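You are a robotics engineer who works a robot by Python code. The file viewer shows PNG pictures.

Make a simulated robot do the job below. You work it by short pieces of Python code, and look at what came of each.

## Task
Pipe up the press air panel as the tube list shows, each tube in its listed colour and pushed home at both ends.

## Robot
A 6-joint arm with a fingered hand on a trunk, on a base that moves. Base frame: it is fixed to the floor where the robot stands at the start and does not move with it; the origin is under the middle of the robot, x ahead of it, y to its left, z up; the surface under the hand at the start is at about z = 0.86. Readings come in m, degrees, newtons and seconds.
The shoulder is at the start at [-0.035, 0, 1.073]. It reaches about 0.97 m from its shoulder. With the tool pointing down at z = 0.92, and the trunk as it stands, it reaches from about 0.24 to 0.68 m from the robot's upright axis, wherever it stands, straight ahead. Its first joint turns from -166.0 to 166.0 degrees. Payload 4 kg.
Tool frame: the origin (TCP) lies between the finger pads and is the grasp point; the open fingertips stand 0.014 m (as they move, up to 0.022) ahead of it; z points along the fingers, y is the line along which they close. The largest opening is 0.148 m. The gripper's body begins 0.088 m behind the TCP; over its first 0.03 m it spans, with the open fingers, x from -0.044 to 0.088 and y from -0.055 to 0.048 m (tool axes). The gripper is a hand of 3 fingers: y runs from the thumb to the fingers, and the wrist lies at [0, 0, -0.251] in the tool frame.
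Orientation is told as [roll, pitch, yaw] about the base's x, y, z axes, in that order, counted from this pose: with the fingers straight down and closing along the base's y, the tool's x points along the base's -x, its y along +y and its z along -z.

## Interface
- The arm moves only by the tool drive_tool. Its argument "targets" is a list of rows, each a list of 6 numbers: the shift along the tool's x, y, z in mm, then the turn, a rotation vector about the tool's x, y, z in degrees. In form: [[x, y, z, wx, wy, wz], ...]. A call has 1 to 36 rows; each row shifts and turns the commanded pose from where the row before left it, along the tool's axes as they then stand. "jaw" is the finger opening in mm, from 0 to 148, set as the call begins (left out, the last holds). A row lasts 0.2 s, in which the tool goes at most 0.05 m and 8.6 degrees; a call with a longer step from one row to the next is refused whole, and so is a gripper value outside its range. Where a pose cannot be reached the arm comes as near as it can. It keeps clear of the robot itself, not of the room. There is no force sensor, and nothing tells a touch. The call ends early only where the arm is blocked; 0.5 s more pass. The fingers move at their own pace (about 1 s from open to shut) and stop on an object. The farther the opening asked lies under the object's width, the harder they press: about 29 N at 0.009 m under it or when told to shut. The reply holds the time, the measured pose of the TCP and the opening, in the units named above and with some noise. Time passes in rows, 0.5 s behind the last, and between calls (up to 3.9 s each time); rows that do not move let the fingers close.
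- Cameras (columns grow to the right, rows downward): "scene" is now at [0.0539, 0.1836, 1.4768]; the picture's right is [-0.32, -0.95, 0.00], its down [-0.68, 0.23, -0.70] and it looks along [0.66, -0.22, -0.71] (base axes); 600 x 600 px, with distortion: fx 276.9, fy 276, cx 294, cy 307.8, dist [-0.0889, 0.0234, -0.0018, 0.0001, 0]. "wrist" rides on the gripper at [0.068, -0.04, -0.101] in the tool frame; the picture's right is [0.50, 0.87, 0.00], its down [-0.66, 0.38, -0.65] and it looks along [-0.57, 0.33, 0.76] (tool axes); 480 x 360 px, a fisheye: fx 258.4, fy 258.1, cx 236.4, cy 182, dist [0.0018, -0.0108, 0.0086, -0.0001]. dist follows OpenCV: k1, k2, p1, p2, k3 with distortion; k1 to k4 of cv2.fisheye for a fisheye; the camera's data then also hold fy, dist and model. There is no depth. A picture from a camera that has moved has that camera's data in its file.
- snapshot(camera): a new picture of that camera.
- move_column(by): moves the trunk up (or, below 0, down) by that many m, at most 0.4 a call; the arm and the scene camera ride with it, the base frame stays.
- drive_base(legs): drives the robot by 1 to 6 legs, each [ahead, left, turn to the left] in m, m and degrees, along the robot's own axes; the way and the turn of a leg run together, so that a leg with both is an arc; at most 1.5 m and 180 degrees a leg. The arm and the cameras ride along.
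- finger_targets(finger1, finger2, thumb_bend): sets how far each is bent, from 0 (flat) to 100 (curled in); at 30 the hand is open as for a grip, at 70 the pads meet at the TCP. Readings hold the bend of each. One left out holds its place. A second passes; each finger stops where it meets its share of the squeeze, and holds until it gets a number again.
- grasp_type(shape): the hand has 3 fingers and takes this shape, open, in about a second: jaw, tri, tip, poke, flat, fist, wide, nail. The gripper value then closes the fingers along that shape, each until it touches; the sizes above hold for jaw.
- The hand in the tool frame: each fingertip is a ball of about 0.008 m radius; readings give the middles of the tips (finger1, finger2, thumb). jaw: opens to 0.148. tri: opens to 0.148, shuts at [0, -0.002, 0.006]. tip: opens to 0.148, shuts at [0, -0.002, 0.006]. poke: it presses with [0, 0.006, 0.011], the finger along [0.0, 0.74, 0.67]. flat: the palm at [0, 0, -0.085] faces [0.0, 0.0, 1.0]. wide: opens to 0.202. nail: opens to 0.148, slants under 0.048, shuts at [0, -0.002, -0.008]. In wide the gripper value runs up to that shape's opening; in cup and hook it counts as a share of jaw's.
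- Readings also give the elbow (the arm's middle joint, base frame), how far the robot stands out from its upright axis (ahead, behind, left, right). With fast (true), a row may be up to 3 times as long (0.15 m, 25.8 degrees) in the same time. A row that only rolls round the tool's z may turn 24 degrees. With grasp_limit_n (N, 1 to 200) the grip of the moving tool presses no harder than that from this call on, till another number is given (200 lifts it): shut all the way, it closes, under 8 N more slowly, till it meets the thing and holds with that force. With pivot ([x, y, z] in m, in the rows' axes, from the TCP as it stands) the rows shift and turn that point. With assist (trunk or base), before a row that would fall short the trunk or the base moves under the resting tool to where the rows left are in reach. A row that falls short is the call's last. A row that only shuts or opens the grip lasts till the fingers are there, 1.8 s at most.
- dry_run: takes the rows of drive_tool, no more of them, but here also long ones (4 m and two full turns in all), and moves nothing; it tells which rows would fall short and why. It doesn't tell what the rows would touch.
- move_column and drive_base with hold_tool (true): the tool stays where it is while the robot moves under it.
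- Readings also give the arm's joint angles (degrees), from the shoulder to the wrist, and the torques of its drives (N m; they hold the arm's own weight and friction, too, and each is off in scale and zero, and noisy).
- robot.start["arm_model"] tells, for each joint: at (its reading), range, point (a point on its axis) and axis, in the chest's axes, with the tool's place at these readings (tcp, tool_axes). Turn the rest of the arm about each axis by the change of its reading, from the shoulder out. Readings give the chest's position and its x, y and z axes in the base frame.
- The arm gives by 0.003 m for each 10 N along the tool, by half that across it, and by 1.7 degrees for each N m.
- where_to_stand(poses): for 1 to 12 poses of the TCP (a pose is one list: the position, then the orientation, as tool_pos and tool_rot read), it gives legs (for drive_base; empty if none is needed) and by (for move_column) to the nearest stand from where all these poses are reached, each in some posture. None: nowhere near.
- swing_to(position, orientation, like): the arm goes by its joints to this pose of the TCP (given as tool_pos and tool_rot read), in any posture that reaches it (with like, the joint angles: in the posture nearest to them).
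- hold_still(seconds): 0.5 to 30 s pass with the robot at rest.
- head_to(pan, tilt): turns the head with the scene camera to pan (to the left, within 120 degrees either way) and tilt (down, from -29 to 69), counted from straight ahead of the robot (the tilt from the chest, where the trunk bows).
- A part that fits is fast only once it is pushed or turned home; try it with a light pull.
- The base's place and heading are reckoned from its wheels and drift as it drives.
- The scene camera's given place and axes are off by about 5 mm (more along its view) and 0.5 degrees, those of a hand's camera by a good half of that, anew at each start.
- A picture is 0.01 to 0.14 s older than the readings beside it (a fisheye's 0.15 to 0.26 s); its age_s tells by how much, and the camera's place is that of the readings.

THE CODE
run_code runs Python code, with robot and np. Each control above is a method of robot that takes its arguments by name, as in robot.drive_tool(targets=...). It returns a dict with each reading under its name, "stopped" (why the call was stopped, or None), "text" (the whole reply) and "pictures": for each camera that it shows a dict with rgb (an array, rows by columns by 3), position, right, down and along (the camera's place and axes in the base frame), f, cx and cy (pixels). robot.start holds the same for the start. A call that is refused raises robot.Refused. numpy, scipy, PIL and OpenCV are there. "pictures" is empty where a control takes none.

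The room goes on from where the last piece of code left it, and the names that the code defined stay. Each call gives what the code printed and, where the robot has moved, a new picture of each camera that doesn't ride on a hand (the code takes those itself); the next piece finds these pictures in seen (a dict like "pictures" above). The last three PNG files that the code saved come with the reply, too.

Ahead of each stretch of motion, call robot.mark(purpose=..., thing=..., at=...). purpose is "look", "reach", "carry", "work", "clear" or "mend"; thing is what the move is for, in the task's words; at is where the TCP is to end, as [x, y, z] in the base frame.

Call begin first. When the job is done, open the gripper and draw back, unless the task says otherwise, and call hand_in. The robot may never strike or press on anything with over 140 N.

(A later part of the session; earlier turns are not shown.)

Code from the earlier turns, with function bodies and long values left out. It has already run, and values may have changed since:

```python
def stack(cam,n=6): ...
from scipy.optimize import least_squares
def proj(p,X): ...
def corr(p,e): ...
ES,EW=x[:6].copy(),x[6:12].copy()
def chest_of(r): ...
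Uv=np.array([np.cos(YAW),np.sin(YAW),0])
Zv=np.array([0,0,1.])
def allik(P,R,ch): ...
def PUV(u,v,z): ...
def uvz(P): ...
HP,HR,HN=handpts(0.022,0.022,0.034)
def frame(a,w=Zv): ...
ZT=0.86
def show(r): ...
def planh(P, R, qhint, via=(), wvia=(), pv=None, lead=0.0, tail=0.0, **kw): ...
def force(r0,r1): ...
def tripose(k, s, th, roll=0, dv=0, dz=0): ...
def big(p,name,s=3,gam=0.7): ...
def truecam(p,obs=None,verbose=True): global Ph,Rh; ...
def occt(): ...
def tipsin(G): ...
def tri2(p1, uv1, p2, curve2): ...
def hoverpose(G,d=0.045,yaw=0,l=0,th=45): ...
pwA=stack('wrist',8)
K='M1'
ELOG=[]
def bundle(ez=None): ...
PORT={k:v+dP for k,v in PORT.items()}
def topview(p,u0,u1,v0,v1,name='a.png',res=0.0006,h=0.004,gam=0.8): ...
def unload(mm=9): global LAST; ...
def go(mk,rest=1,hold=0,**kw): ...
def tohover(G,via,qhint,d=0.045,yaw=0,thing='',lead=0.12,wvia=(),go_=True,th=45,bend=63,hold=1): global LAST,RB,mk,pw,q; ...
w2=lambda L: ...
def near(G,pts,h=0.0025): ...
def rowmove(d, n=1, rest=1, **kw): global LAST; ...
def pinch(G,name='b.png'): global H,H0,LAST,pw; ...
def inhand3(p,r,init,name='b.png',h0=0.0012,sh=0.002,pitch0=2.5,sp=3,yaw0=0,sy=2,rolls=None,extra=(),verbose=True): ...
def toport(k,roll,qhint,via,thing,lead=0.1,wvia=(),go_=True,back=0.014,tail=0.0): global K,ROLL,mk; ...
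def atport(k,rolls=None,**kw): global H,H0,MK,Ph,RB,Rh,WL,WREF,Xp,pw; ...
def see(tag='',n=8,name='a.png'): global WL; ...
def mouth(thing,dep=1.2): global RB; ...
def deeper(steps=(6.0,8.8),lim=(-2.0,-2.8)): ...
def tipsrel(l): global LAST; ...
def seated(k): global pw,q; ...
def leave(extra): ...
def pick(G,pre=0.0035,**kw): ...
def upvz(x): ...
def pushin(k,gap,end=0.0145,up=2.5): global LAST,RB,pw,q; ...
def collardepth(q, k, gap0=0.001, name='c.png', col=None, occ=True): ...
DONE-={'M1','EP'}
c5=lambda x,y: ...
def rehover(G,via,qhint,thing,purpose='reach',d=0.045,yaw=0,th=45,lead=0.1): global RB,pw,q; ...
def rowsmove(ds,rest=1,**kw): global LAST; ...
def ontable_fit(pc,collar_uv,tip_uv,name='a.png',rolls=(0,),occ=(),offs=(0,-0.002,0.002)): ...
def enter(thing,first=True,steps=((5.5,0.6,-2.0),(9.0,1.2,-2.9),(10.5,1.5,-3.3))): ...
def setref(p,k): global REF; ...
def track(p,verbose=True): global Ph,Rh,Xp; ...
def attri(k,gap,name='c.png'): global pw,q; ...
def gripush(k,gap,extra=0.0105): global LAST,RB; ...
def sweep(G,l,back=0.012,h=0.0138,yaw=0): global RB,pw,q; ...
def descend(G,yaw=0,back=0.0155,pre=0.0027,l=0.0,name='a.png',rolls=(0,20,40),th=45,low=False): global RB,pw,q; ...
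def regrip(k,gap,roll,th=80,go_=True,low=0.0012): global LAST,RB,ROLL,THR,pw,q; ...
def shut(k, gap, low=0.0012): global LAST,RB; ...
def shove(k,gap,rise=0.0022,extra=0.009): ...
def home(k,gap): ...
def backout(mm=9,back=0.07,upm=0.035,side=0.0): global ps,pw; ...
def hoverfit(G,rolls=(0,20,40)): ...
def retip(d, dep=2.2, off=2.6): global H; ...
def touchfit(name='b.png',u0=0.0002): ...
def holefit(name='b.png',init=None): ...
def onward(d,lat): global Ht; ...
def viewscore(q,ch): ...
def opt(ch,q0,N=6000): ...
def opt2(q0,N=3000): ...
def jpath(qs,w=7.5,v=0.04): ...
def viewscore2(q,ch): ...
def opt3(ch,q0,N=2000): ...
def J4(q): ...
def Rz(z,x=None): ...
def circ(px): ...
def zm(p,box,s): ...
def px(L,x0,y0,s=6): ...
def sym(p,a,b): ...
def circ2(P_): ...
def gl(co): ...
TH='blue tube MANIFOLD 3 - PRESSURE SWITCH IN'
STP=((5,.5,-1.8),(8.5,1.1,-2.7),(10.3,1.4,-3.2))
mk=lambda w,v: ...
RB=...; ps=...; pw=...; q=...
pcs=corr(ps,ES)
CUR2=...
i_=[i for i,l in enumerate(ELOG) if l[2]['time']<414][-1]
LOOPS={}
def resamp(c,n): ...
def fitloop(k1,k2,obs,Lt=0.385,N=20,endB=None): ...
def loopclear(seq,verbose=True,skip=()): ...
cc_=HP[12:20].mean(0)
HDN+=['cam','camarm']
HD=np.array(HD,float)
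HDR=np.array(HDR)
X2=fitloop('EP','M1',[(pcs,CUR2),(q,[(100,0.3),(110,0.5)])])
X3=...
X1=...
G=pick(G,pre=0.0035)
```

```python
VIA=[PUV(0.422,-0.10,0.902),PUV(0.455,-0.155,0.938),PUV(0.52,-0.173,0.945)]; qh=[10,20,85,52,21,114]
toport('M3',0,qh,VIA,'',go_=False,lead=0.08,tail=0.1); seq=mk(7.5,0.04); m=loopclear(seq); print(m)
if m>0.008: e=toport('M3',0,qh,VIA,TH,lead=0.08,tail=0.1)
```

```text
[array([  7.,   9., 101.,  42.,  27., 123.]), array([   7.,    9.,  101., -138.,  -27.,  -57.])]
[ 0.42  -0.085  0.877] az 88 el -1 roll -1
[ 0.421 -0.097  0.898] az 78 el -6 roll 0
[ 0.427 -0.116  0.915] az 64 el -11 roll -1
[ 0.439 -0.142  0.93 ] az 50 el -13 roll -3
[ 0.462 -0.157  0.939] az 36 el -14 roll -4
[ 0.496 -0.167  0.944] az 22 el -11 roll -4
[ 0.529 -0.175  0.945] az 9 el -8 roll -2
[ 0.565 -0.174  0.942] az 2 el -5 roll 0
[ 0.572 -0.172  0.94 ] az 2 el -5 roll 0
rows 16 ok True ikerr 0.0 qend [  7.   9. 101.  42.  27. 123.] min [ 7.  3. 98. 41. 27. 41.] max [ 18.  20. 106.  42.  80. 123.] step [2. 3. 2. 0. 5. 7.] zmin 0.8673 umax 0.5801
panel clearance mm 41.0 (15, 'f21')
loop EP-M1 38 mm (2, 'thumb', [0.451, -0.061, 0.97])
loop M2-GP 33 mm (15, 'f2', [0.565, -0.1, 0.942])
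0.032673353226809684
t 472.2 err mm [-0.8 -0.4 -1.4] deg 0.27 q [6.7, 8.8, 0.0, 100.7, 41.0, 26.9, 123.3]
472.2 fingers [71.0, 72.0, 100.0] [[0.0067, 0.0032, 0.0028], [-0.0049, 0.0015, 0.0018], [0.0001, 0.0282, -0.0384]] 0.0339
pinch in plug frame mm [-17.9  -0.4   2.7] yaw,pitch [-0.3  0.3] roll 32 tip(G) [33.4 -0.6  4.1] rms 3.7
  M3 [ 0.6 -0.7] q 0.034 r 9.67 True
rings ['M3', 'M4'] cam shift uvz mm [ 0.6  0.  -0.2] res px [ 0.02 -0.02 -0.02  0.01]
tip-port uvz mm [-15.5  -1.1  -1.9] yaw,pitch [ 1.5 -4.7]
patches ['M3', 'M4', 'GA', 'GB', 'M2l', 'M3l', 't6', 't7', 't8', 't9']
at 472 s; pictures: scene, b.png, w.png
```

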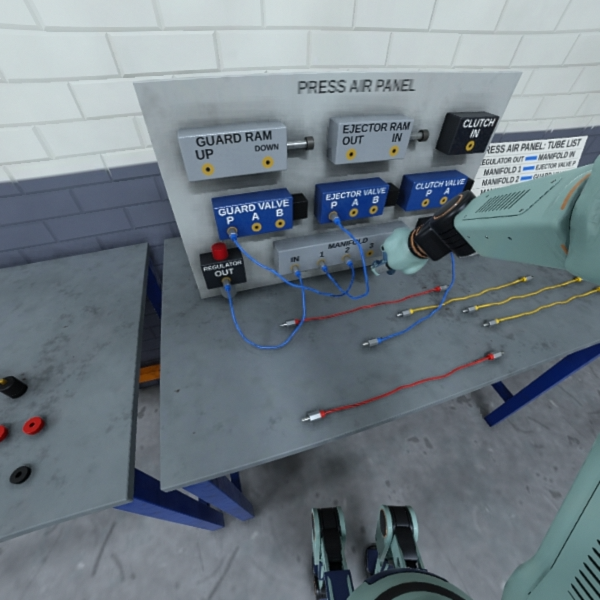

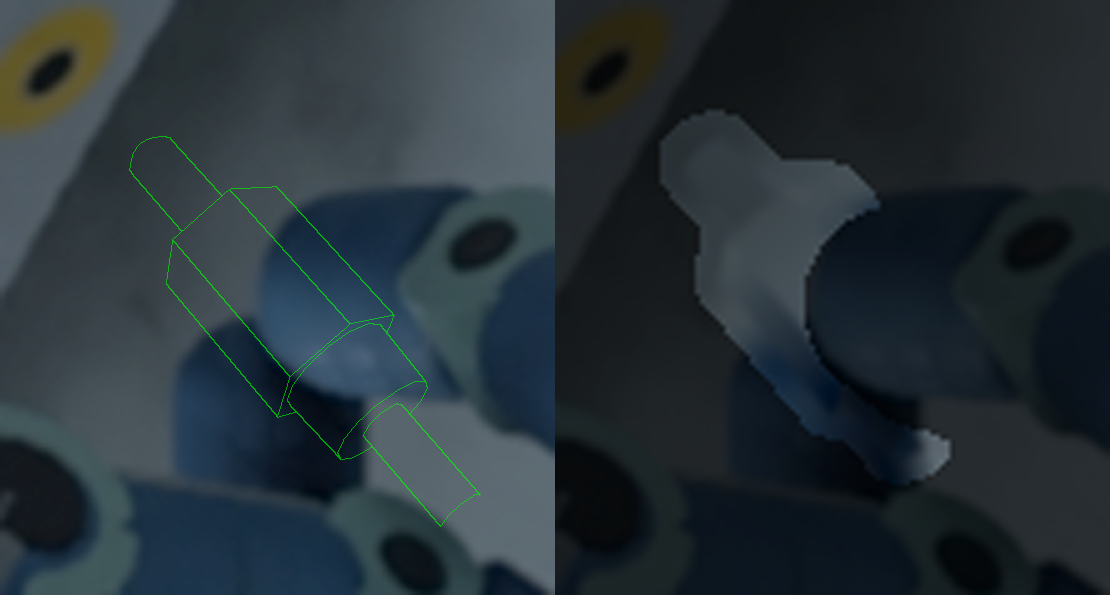

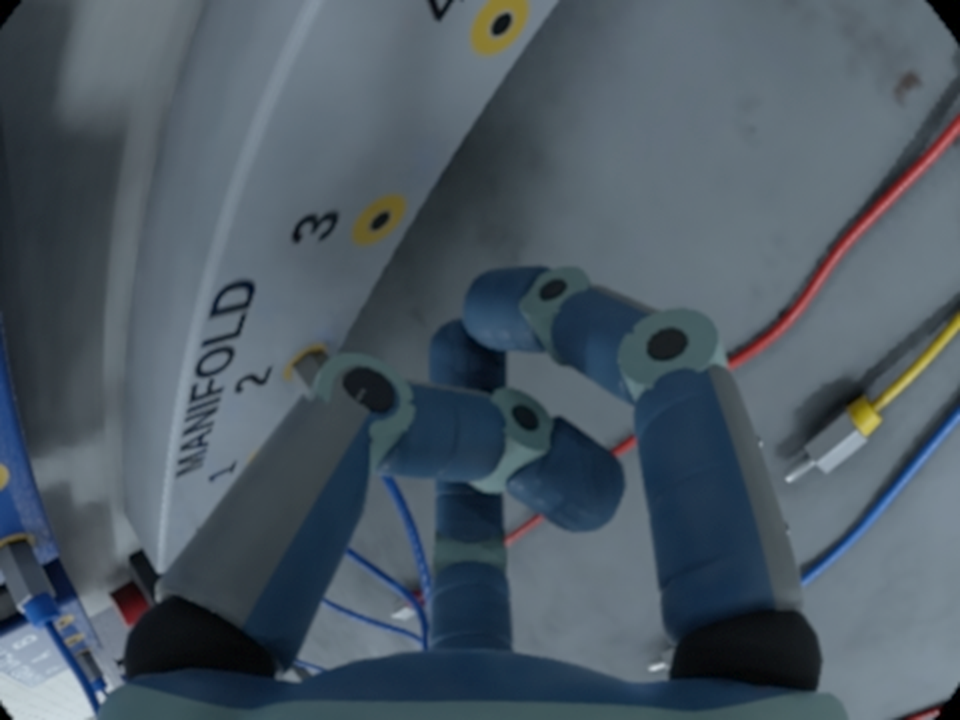

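```python
ps=stack('scene',8); pcs=corr(ps,ES); G=ontable_fit(pcs,(376,341),(362,344.5),rolls=(0,30),name='c.png'); qh=[18,20,93,40,86,43]
G=dict(O=G['O']-G['a']*0.002,a=G['a'],roll=G['roll']); VIA=[PUV(0.50,-0.178,0.95),PUV(0.435,-0.155,0.935)]
seq=planh(*hoverpose(G),np.array(qh,float),via=VIA,lead=0.1); print(loopclear(seq))
robot.mark(purpose='mend',thing=TH,at=hoverpose(G,0)[0].tolist()); LAST=robot.finger_targets(finger1=63,finger2=63)
rehover(G,VIA,qh,TH,purpose='mend'); show(LAST); G=hoverfit(G)
```

```text
O uvz [ 0.4188 -0.0785  0.8683] az 90.0 init az 88.7 roll -12 rms 5.0
loop M2-GP 39 mm (0, 'f2', [0.553, -0.095, 0.942])
0.03863313207903433
t 476.9 err mm [ 1.1 -0.7 -0. ] deg 0.24 q [19.0, 21.5, 0.0, 89.7, 38.6, 89.1, 41.1]
rings [] true-read uvz mm [1.1 1.1 1. ] deg 0.18
476.9 fingers [63.0, 63.0, 99.0] [[0.0191, 0.0095, 0.006], [-0.0169, 0.0096, 0.0058], [0.0001, 0.0282, -0.0384]] 0.0358
O uvz [ 0.4196 -0.0779  0.8685] az 88.9 init az 89.9 roll 47 rms 3.9
tips in plug frame (fwd,left,up) [[-47.2, -21.3, 36.2], [-48.3, 14.7, 36.1]] hand yaw vs plug 1.3
at 477 s; pictures: scene, c.png, w.png, a.png
```

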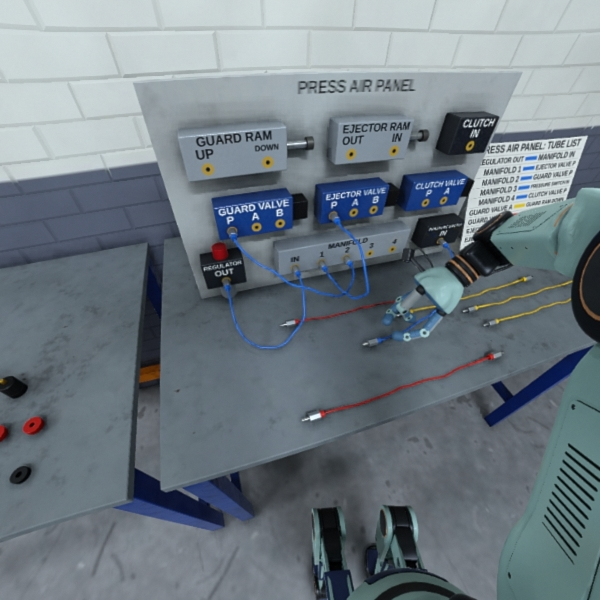

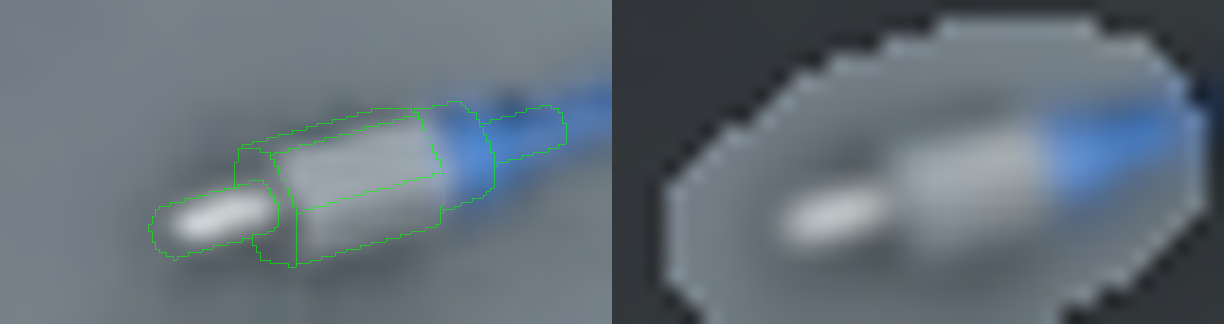

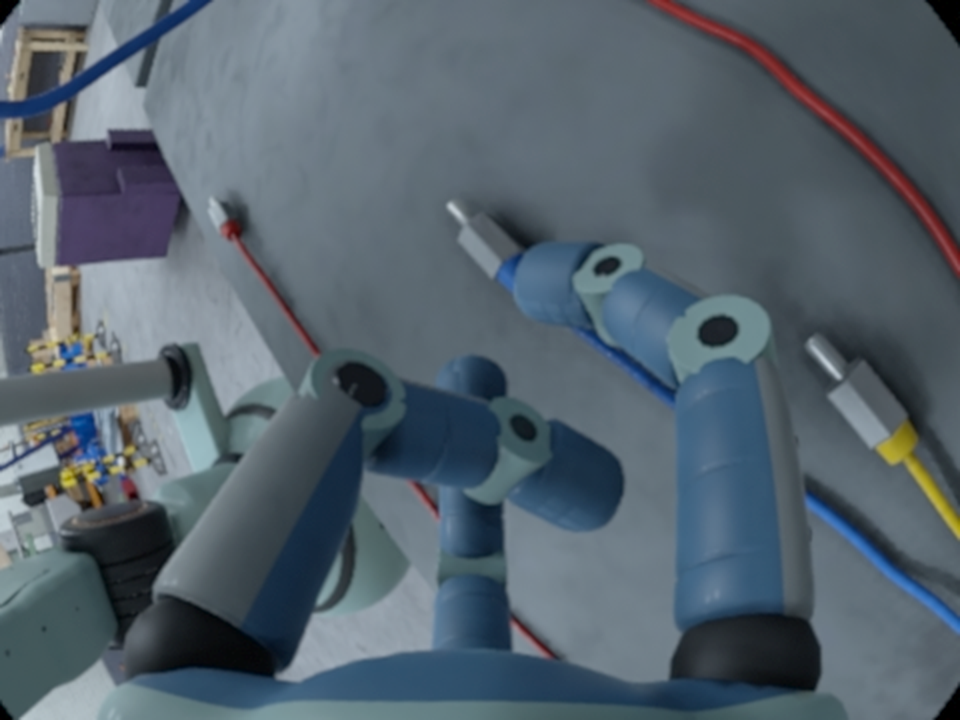

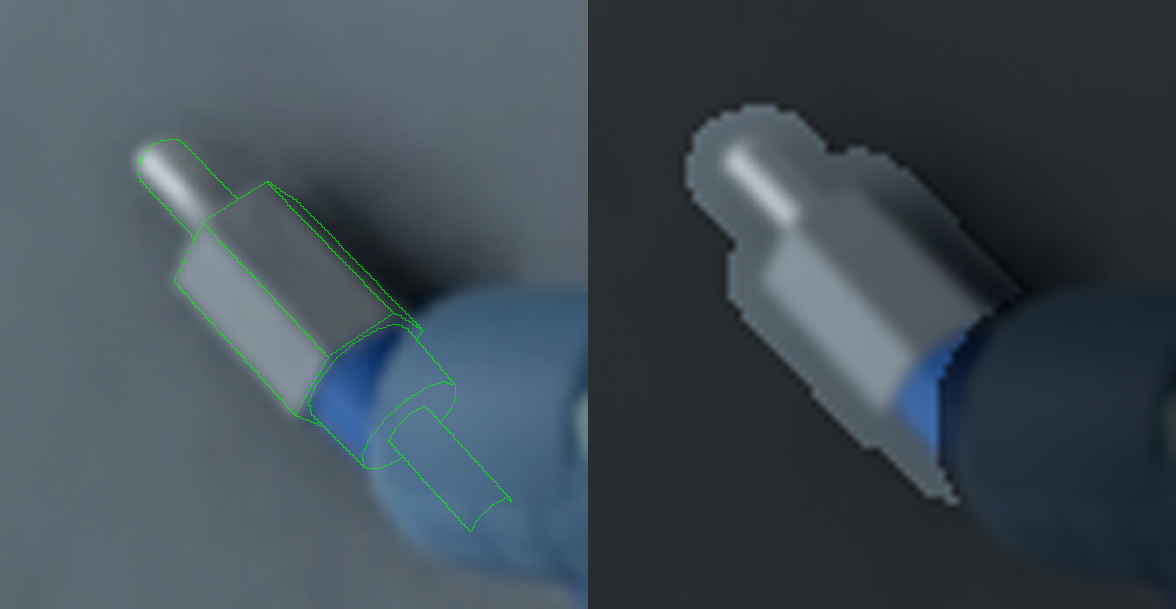

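```python
def refit(G):
    global pw,q
    pw=stack('wrist',8); q=truecam(pw); G=ontable_fit(q,proj(q,G['O']-G['a']*0.026)[0],proj(q,G['O']+G['a']*0.014)[0],occ=occt(),rolls=(G['roll'],)); return G,tipsin(G)
def pick(G,pre=0.0045,**kw):
    G,t,f=descend(G,pre=pre,rolls=(G['roll'],),back=0.015,**kw); c=t[:2].mean(0)
    good=lambda: abs(c[1])<1.8 and -17<c[0]<-13 and -12.5<f[2]<-6.3 and abs(t[0,2]-t[1,2])<1.8
    if not good() and abs(c[1])<3.5 and -19.5<c[0]<-11 and f[2]>-6.3:
        F=frame(G['a']); rowmove((F[:,0]*(-15-c[0])-F[:,1]*c[1]-Zv*min(3.2,(8.5+f[2])*0.37))*1e-3,rest=1); f=force(RB,LAST); print('trimmed',f); G,t=refit(G); c=t[:2].mean(0)
    if good(): pinch(G)
    else: print('NOT CLOSED')
    return G
G=pick(G)
```

```text
t 479.1 err mm [-0.4  2.3  5.7] deg 0.18 q [15.9, 21.2, 0.0, 96.5, 40.6, 81.7, 40.2]
bench force [ -1.4  -1.2 -15.1]
rings [] true-read uvz mm [-0.3 -1.3 -0.5] deg 0.09
O uvz [ 0.4184 -0.079   0.8691] az 89.1 init az 89.0 roll 50 rms 6.0
tips in plug frame (fwd,left,up) [[-14.7, -16.7, -0.9], [-14.2, 16.9, -0.1]] hand yaw vs plug -0.2
NOT CLOSED
at 479 s; pictures: scene, a.png
```

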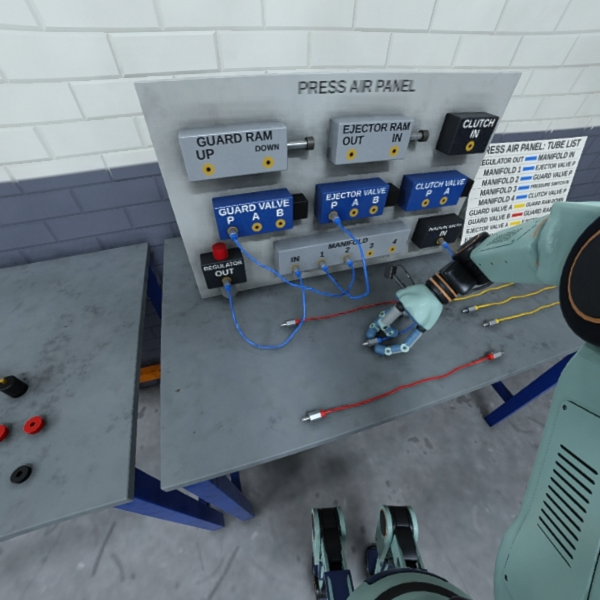

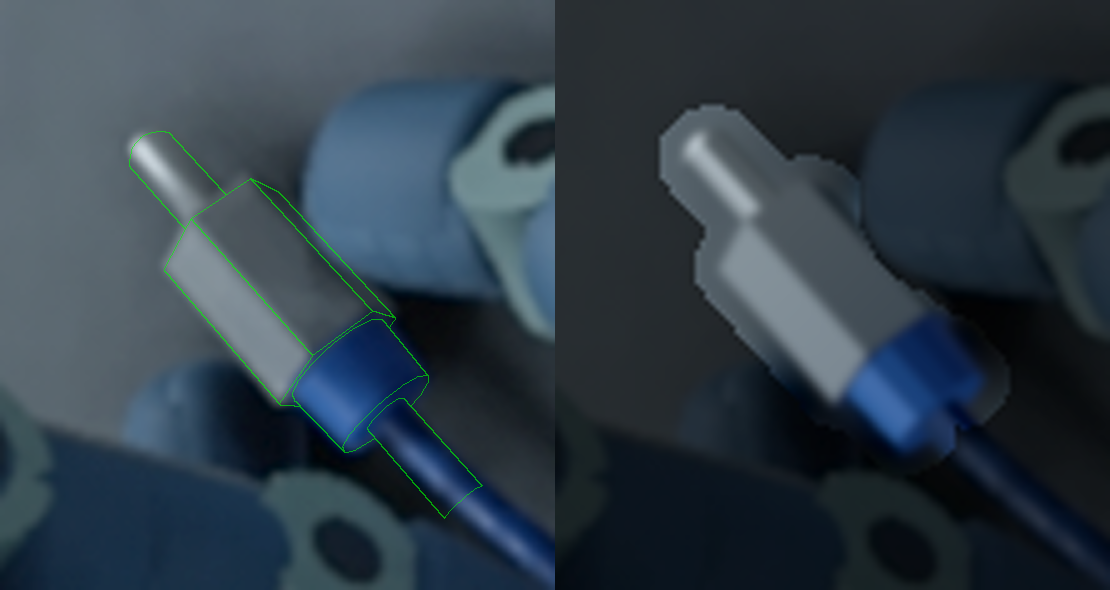

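```python
rowmove(Zv*0.0014,rest=0); print(force(RB,LAST)); pinch(G); print(force(RB,LAST))
```

```text
[ -1.8  -2.3 -13. ]
480.5 fingers [67.0, 66.0, 100.0] [[0.0125, 0.0046, 0.0062], [-0.014, 0.005, 0.0067], [0.0001, 0.0282, -0.0384]] 0.0366
481.5 fingers [68.0, 68.0, 100.0] [[0.0125, 0.0005, 0.0056], [-0.0141, 0.0021, 0.0056], [-0.0012, 0.0271, -0.0388]] 0.0386
pinch in plug frame mm [-13.5   0.2   0.7] yaw,pitch [2.5 2.5] roll 45 tip(G) [32.   1.8  5.5] rms 6.37
[-0.   0.9 -0.8]
at 481 s; pictures: scene, b.png
```

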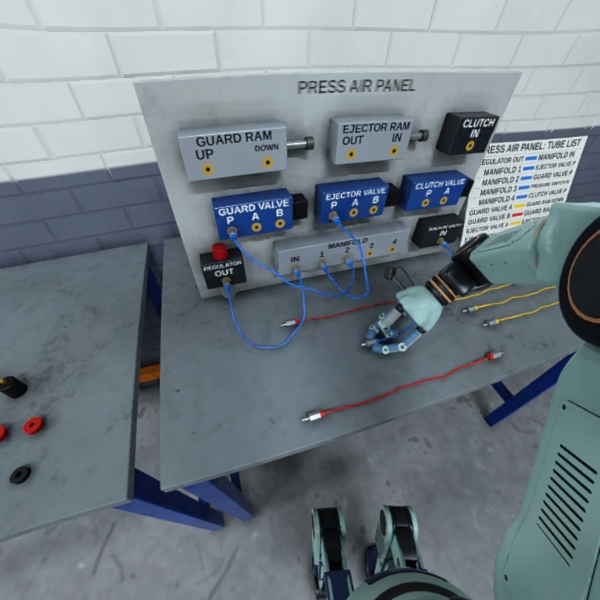

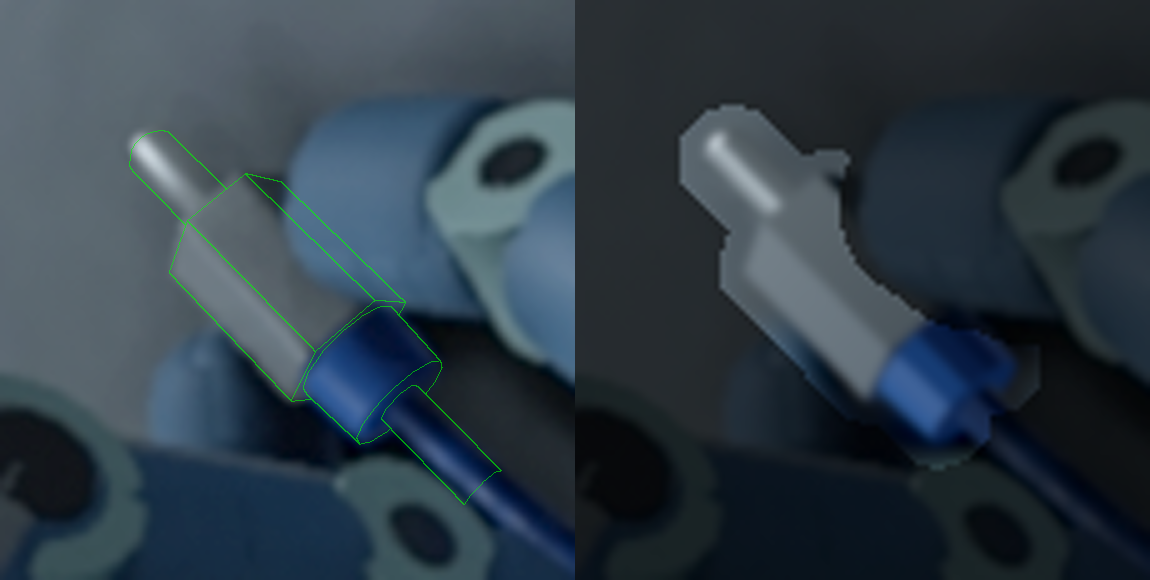

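```python
def carry(k,roll,qh,VIA,thing,lead=0.08,tail=0.1,margin=0.008,wvia=(),skip=(),go_=True):
    toport(k,roll,qh,VIA,'',go_=False,lead=lead,tail=tail,wvia=wvia); m=loopclear(mk(7.5,0.04),skip=skip); print('loops',round(m,3))
    if go_ and m>margin: return toport(k,roll,qh,VIA,thing,lead=lead,tail=tail,wvia=wvia)
VIA=[PUV(0.421,-0.105,0.902),PUV(0.455,-0.155,0.938),PUV(0.52,-0.173,0.945)]
e=carry('M3',0,[7,9,101,42,27,123],VIA,TH)
```

```text
[array([  5.,   8., 104.,  44.,  20., 124.]), array([   5.,    8.,  104., -136.,  -20.,  -56.])]
[ 0.418 -0.094  0.874] az 89 el -1 roll 0
[ 0.42  -0.103  0.898] az 78 el -6 roll 0
[ 0.426 -0.119  0.916] az 64 el -11 roll -1
[ 0.44  -0.144  0.931] az 49 el -14 roll -4
[ 0.464 -0.158  0.94 ] az 34 el -13 roll -5
[ 0.498 -0.167  0.944] az 19 el -10 roll -5
[ 0.531 -0.175  0.945] az 5 el -6 roll -3
[ 0.567 -0.174  0.94 ] az -3 el -3 roll 0
[ 0.575 -0.173  0.938] az -2 el -3 roll 0
rows 16 ok True ikerr 0.0 qend [  5.   8. 104.  44.  20. 124.] min [ 5.  2. 97. 40. 20. 40.] max [ 18.  21. 108.  44.  81. 124.] step [2. 4. 3. 0. 5. 7.] zmin 0.8649 umax 0.5821
panel clearance mm 41.0 (15, 'f21')
loop M2-GP 28 mm (15, 'f2', [0.565, -0.1, 0.942])
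loops 0.028
t 485.1 err mm [ 0.7 -0.9  0.2] deg 0.32 q [5.4, 7.8, 0.0, 103.8, 43.2, 20.4, 124.9]
485.1 fingers [68.0, 68.0, 100.0] [[0.0125, 0.0005, 0.0056], [-0.0125, 0.0026, 0.0055], [-0.0012, 0.0271, -0.0388]] 0.0381
pinch in plug frame mm [-13.5   0.    0.6] yaw,pitch [0.9 5.9] roll 38 tip(G) [31.7  0.4  7.1] rms 3.41
  M3 [ 0.2 -0.4] q 0.046 r 9.55 True
rings ['M3', 'M4'] cam shift uvz mm [-0.3 -0.5  0.7] res px [-0.02  0.03  0.02 -0.04]
tip-port uvz mm [-15.5  -3.8   1.2] yaw,pitch [-2.   3.4]
patches ['M3', 'M4', 'GA', 'GB', 'M3l', 't6', 't7', 't8', 't9']
at 485 s; pictures: scene, b.png, w.png
```

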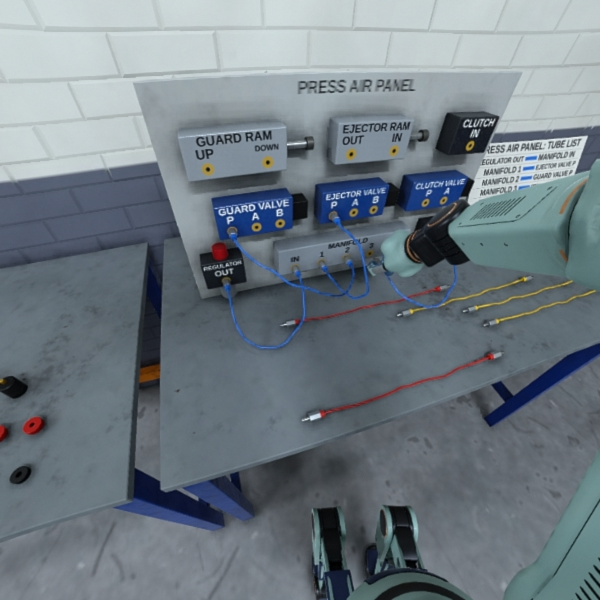

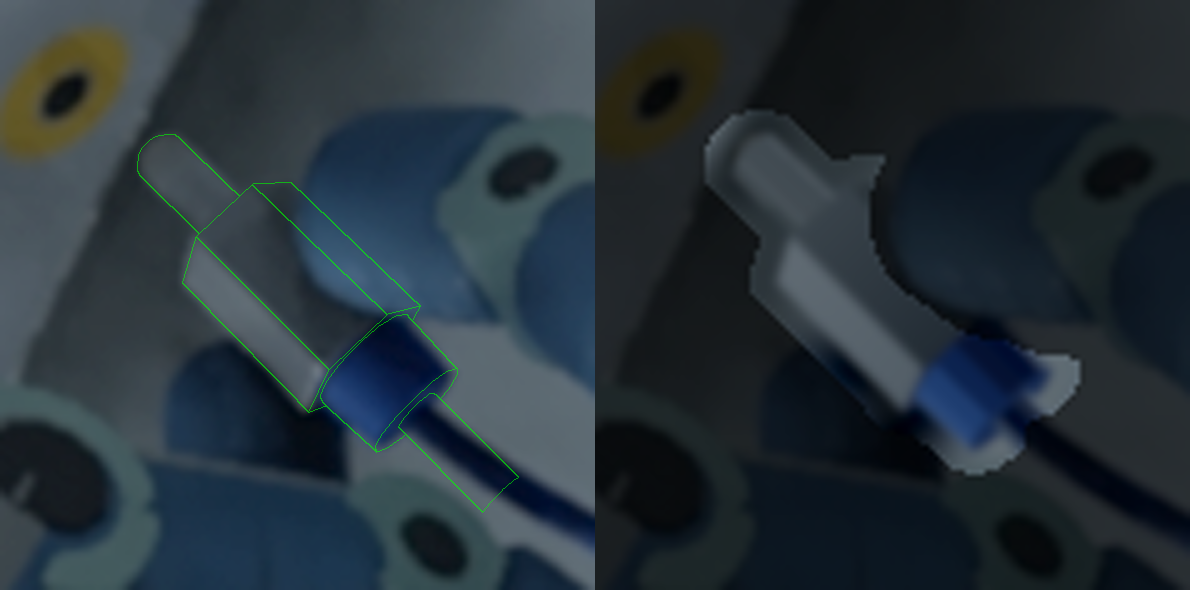

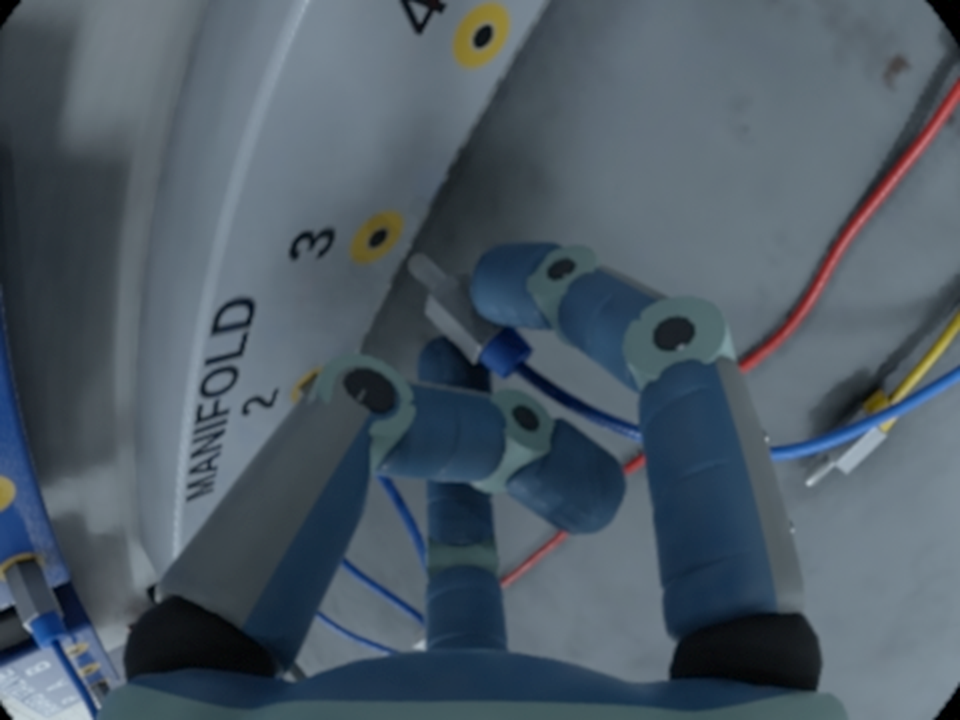

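```python
e=atport(K,yaw0=2.5,sy=1.5,pitch0=3,sp=2); dep=enter('plug into MANIFOLD 3',steps=STP); print(dep)
```

```text
485.1 fingers [68.0, 68.0, 100.0] [[0.0125, 0.0005, 0.0056], [-0.0125, 0.0026, 0.0055], [-0.0012, 0.0271, -0.0388]] 0.0381
pinch in plug frame mm [-13.5   0.    0.7] yaw,pitch [1.9 4.7] roll 38 tip(G) [31.8  0.9  6.5] rms 3.36
  M3 [ 0.2 -0.4] q 0.046 r 9.55 True
rings ['M3', 'M4'] cam shift uvz mm [-0.3 -0.5  0.7] res px [-0.02  0.03  0.02 -0.04]
tip-port uvz mm [-15.5  -3.4   0.6] yaw,pitch [-1.   2.2]
patches ['M3', 'M4', 'GA', 'GB', 'M3l', 't6', 't7', 't8', 't9']
t 486.2 err mm [-0.3 -1.2 -0.6] deg 0.11 q [4.3, 10.5, 0.0, 98.2, 34.2, 23.9, 133.6]
mouth hand [2.1 0.4 0.4] collar shift fwd,side [-0.2 -0.1] cc 0.993 depth 1.9 F [1.1 1.8 1.1]
t 487.3 err mm [-1.   1.2 -0.1] deg 0.22 q [4.3, 10.7, 0.0, 97.8, 34.0, 24.0, 134.0]
5 hand [3.7 0.4 1.1] collar shift fwd,side [-0.7 -0.3] cc 0.984 depth 3.0 F [2.7 1.5 0.7]
t 488.3 err mm [-2.4  0.2  1.7] deg 0.1 q [4.1, 11.3, 0.0, 96.8, 33.1, 24.4, 135.0]
8.5 hand [7.8 0.1 1.5] collar shift fwd,side [-1.2 -0.4] cc 0.989 depth 6.6 F [4.7 1.7 0.4]
6.590980235217722
at 488 s; pictures: scene, b.png, w.png, a.png
```

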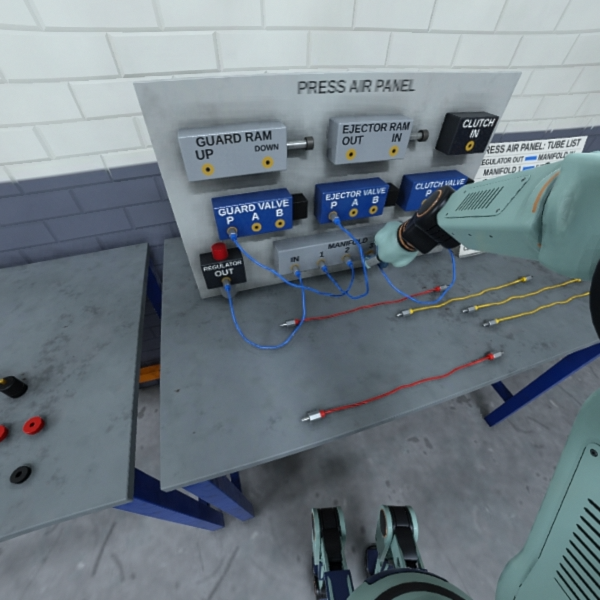

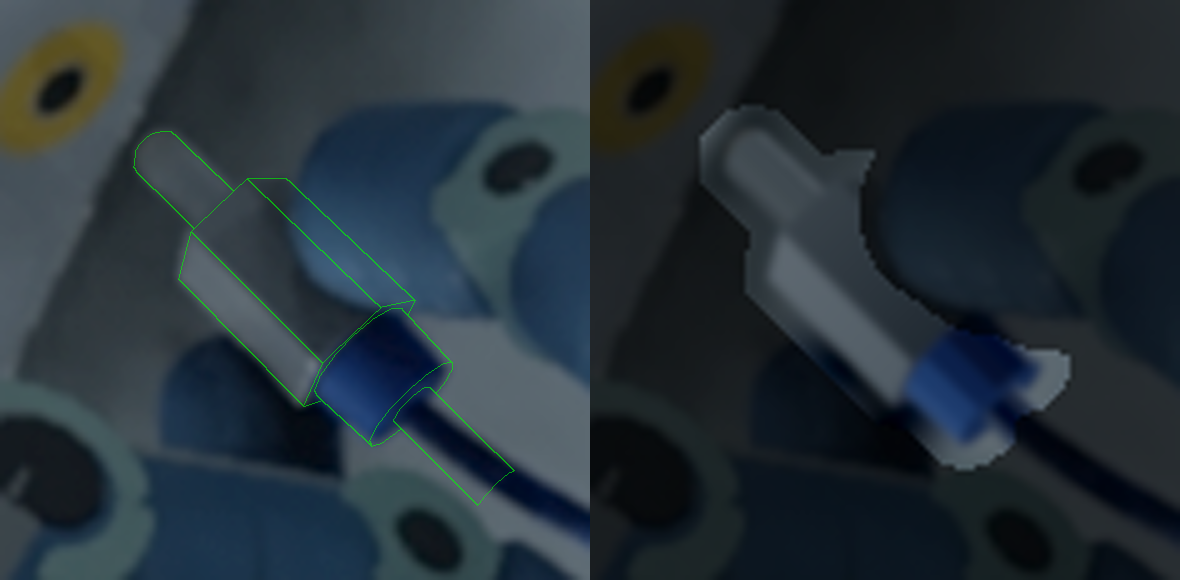

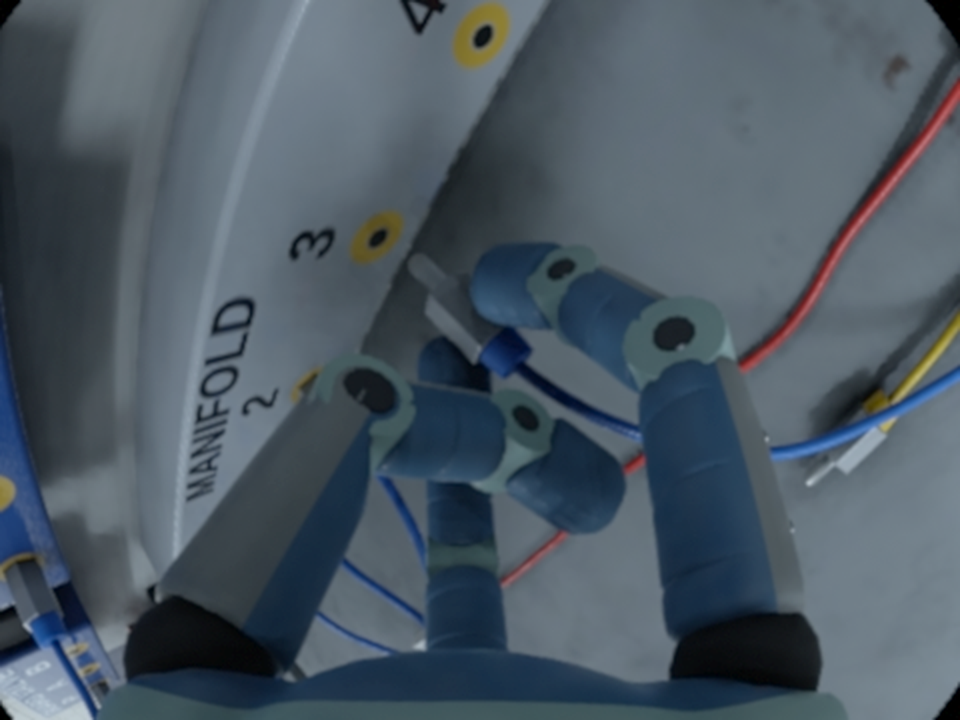

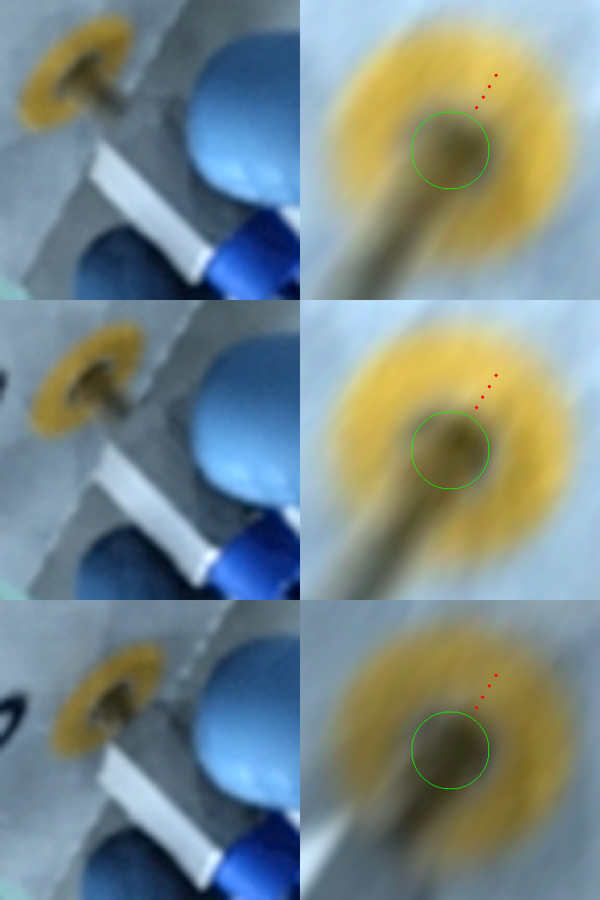

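```python
GAP=0.014-dep*1e-3; ch=chest_of(LAST); print(allik(*tripose(K,0.038,80,-15),ch),loopclear([tripose(K,0.03,80,-15),tripose(K,0.04,60,-8)]))
regrip(K,GAP,-15,th=80); big(pw,'w.png',2)
```

```text
loop M2-GP 29 mm (1, 'f2', [0.553, -0.095, 0.942])
[array([  9.,  15., 125., -28., -56., 179.]), array([  9.,  15., 125., 152.,  56.,  -1.])] 0.029486596014415105
t 492.7 err mm [-0.4 -0.1 -0.9] deg 0.25 q [8.5, 14.5, 0.0, 125.1, 152.0, 55.1, -1.0]
rings ['M4', 'EA', 'EB'] true-read uvz mm [-1.5 -0.9  0.6] deg 0.19
P3 [-39.3   0.6  -0.9]
at 493 s; pictures: scene, c.png, w.png
```

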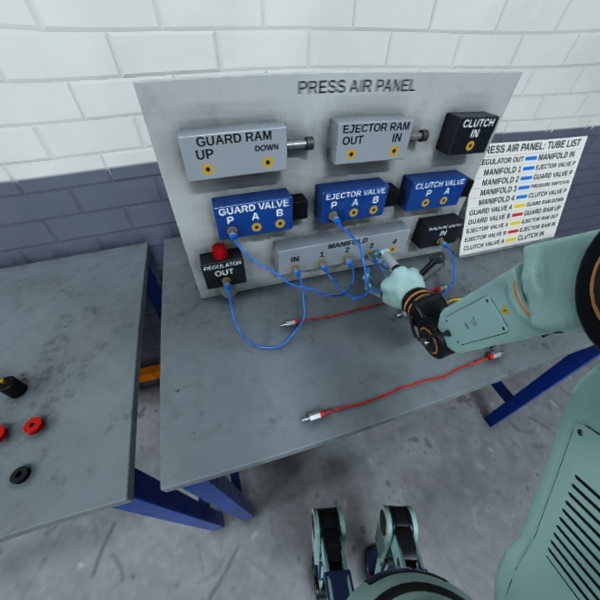

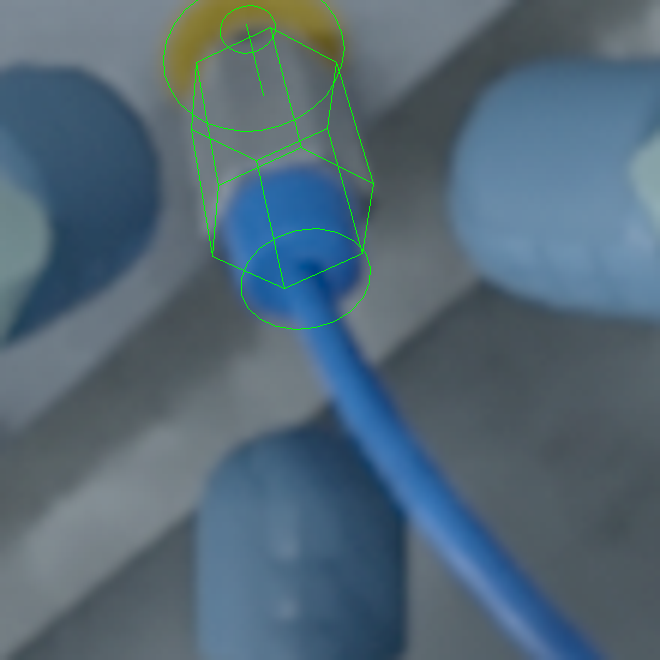

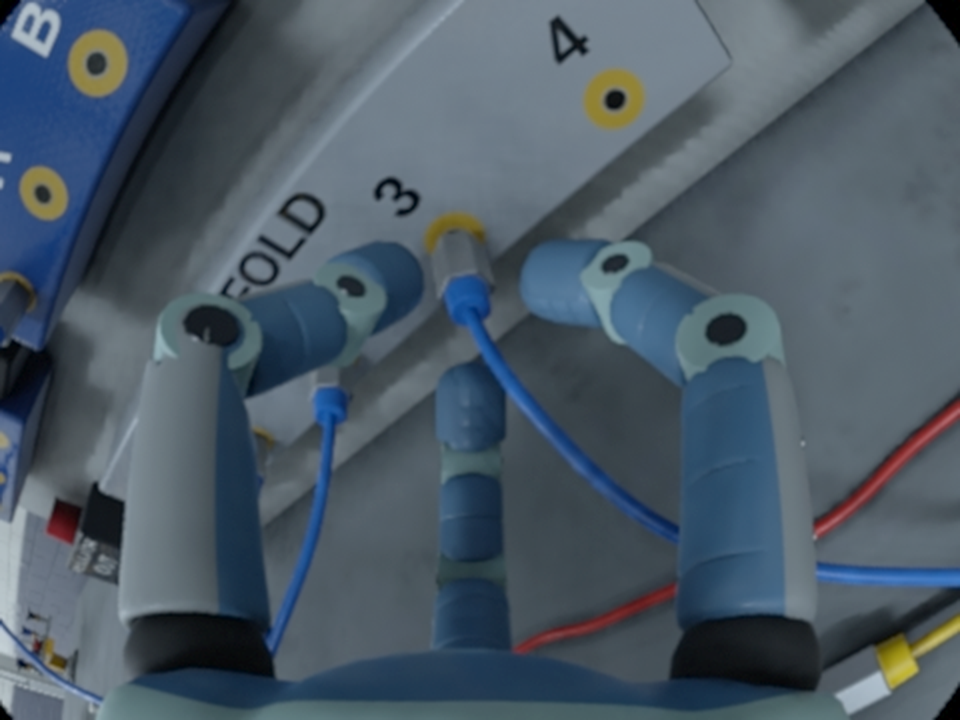

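```python
GAP=0.007; f=home(K,GAP); cd=collardepth(q,K,name='a.png')
```

```text
trim [ 2.5 -0.9 -0.2]
493.9 jaw [68.0, 68.0, 68.0] [[0.0099, 0.0061, 0.0059], [-0.01, 0.006, 0.0061], [0.0002, -0.0111, 0.0063]] 0.0068
F [ 2.2  0.3 -1. ] P3 [-37.   -0.2  -0.9] tips u [-38.2 -38.  -34.8]
495.4 jaw [70.0, 70.0, 69.0] [[0.0078, 0.0048, 0.0041], [-0.0066, 0.0042, 0.0047], [-0.0003, -0.0072, 0.0027]] 0.006
F [27.  -1.1 -3.7] P3 [-31.6   0.5   1.2] tips u [-34.3 -33.6 -33.5]
M3 gap mm 0.9 off [-0.1 -0. ] rms 5.2
at 495 s; pictures: scene, b.png, c.png, a.png
```

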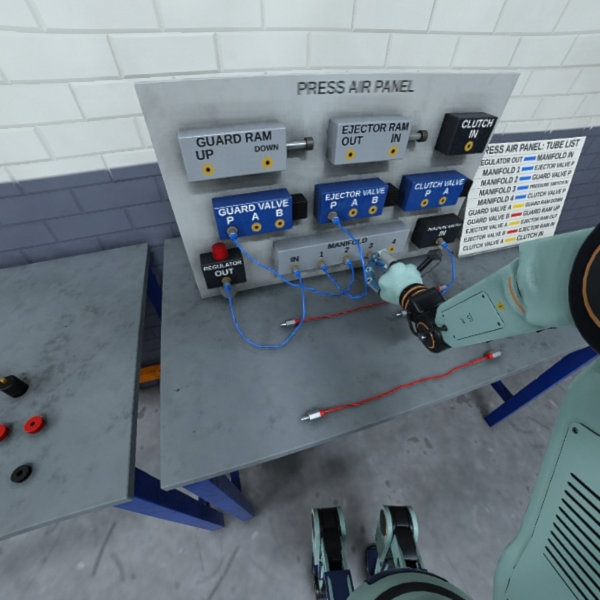

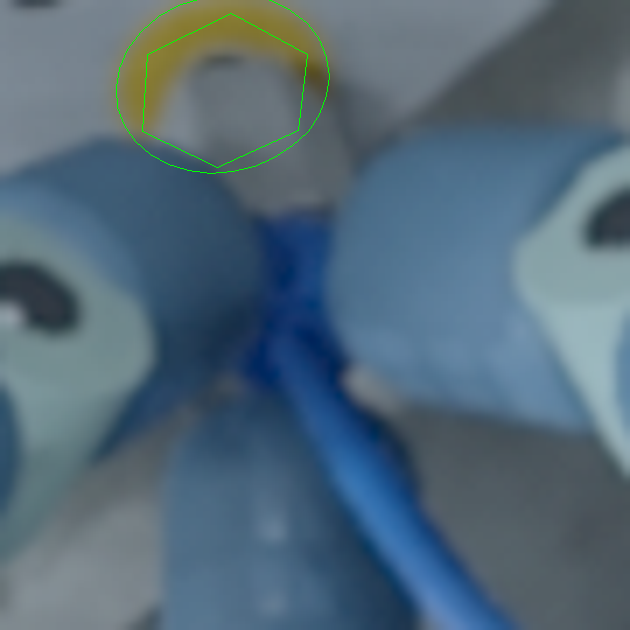

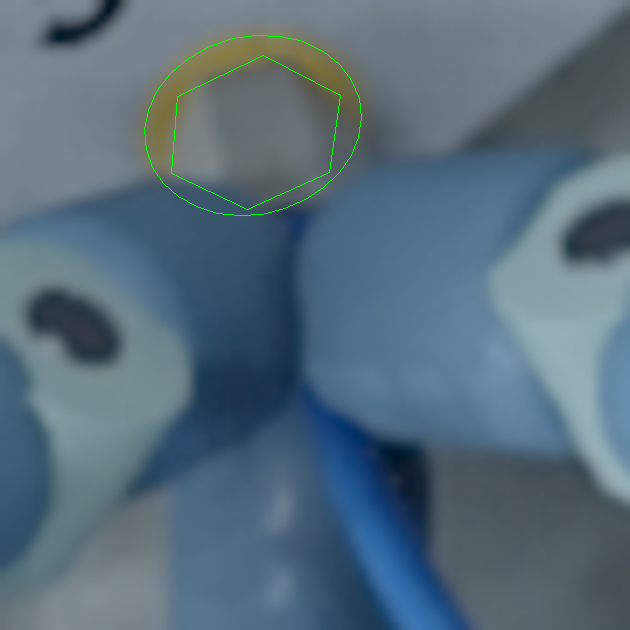

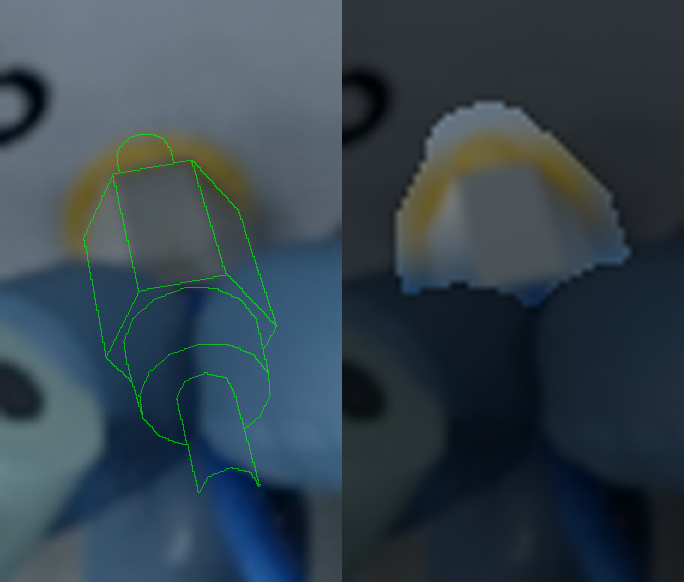

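```python
DONE.add('M3'); backout(10,back=0.075,upm=0.05); ps=stack('scene',8); big(ps,'s.png',2); q=truecam(pw)
```

```text
unloaded F [ 6.8 -0.4 -2.6]
t 498.4 err mm [ 1.4  0.7 -0.8] deg 0.1 q [12.0, 0.8, 0.0, 135.6, 146.9, 53.7, 3.4]
rings ['M4', 'EA', 'EB'] true-read uvz mm [-0.7 -1.5 -0.9] deg 0.18
at 498 s; pictures: scene, w.png, s.png
```

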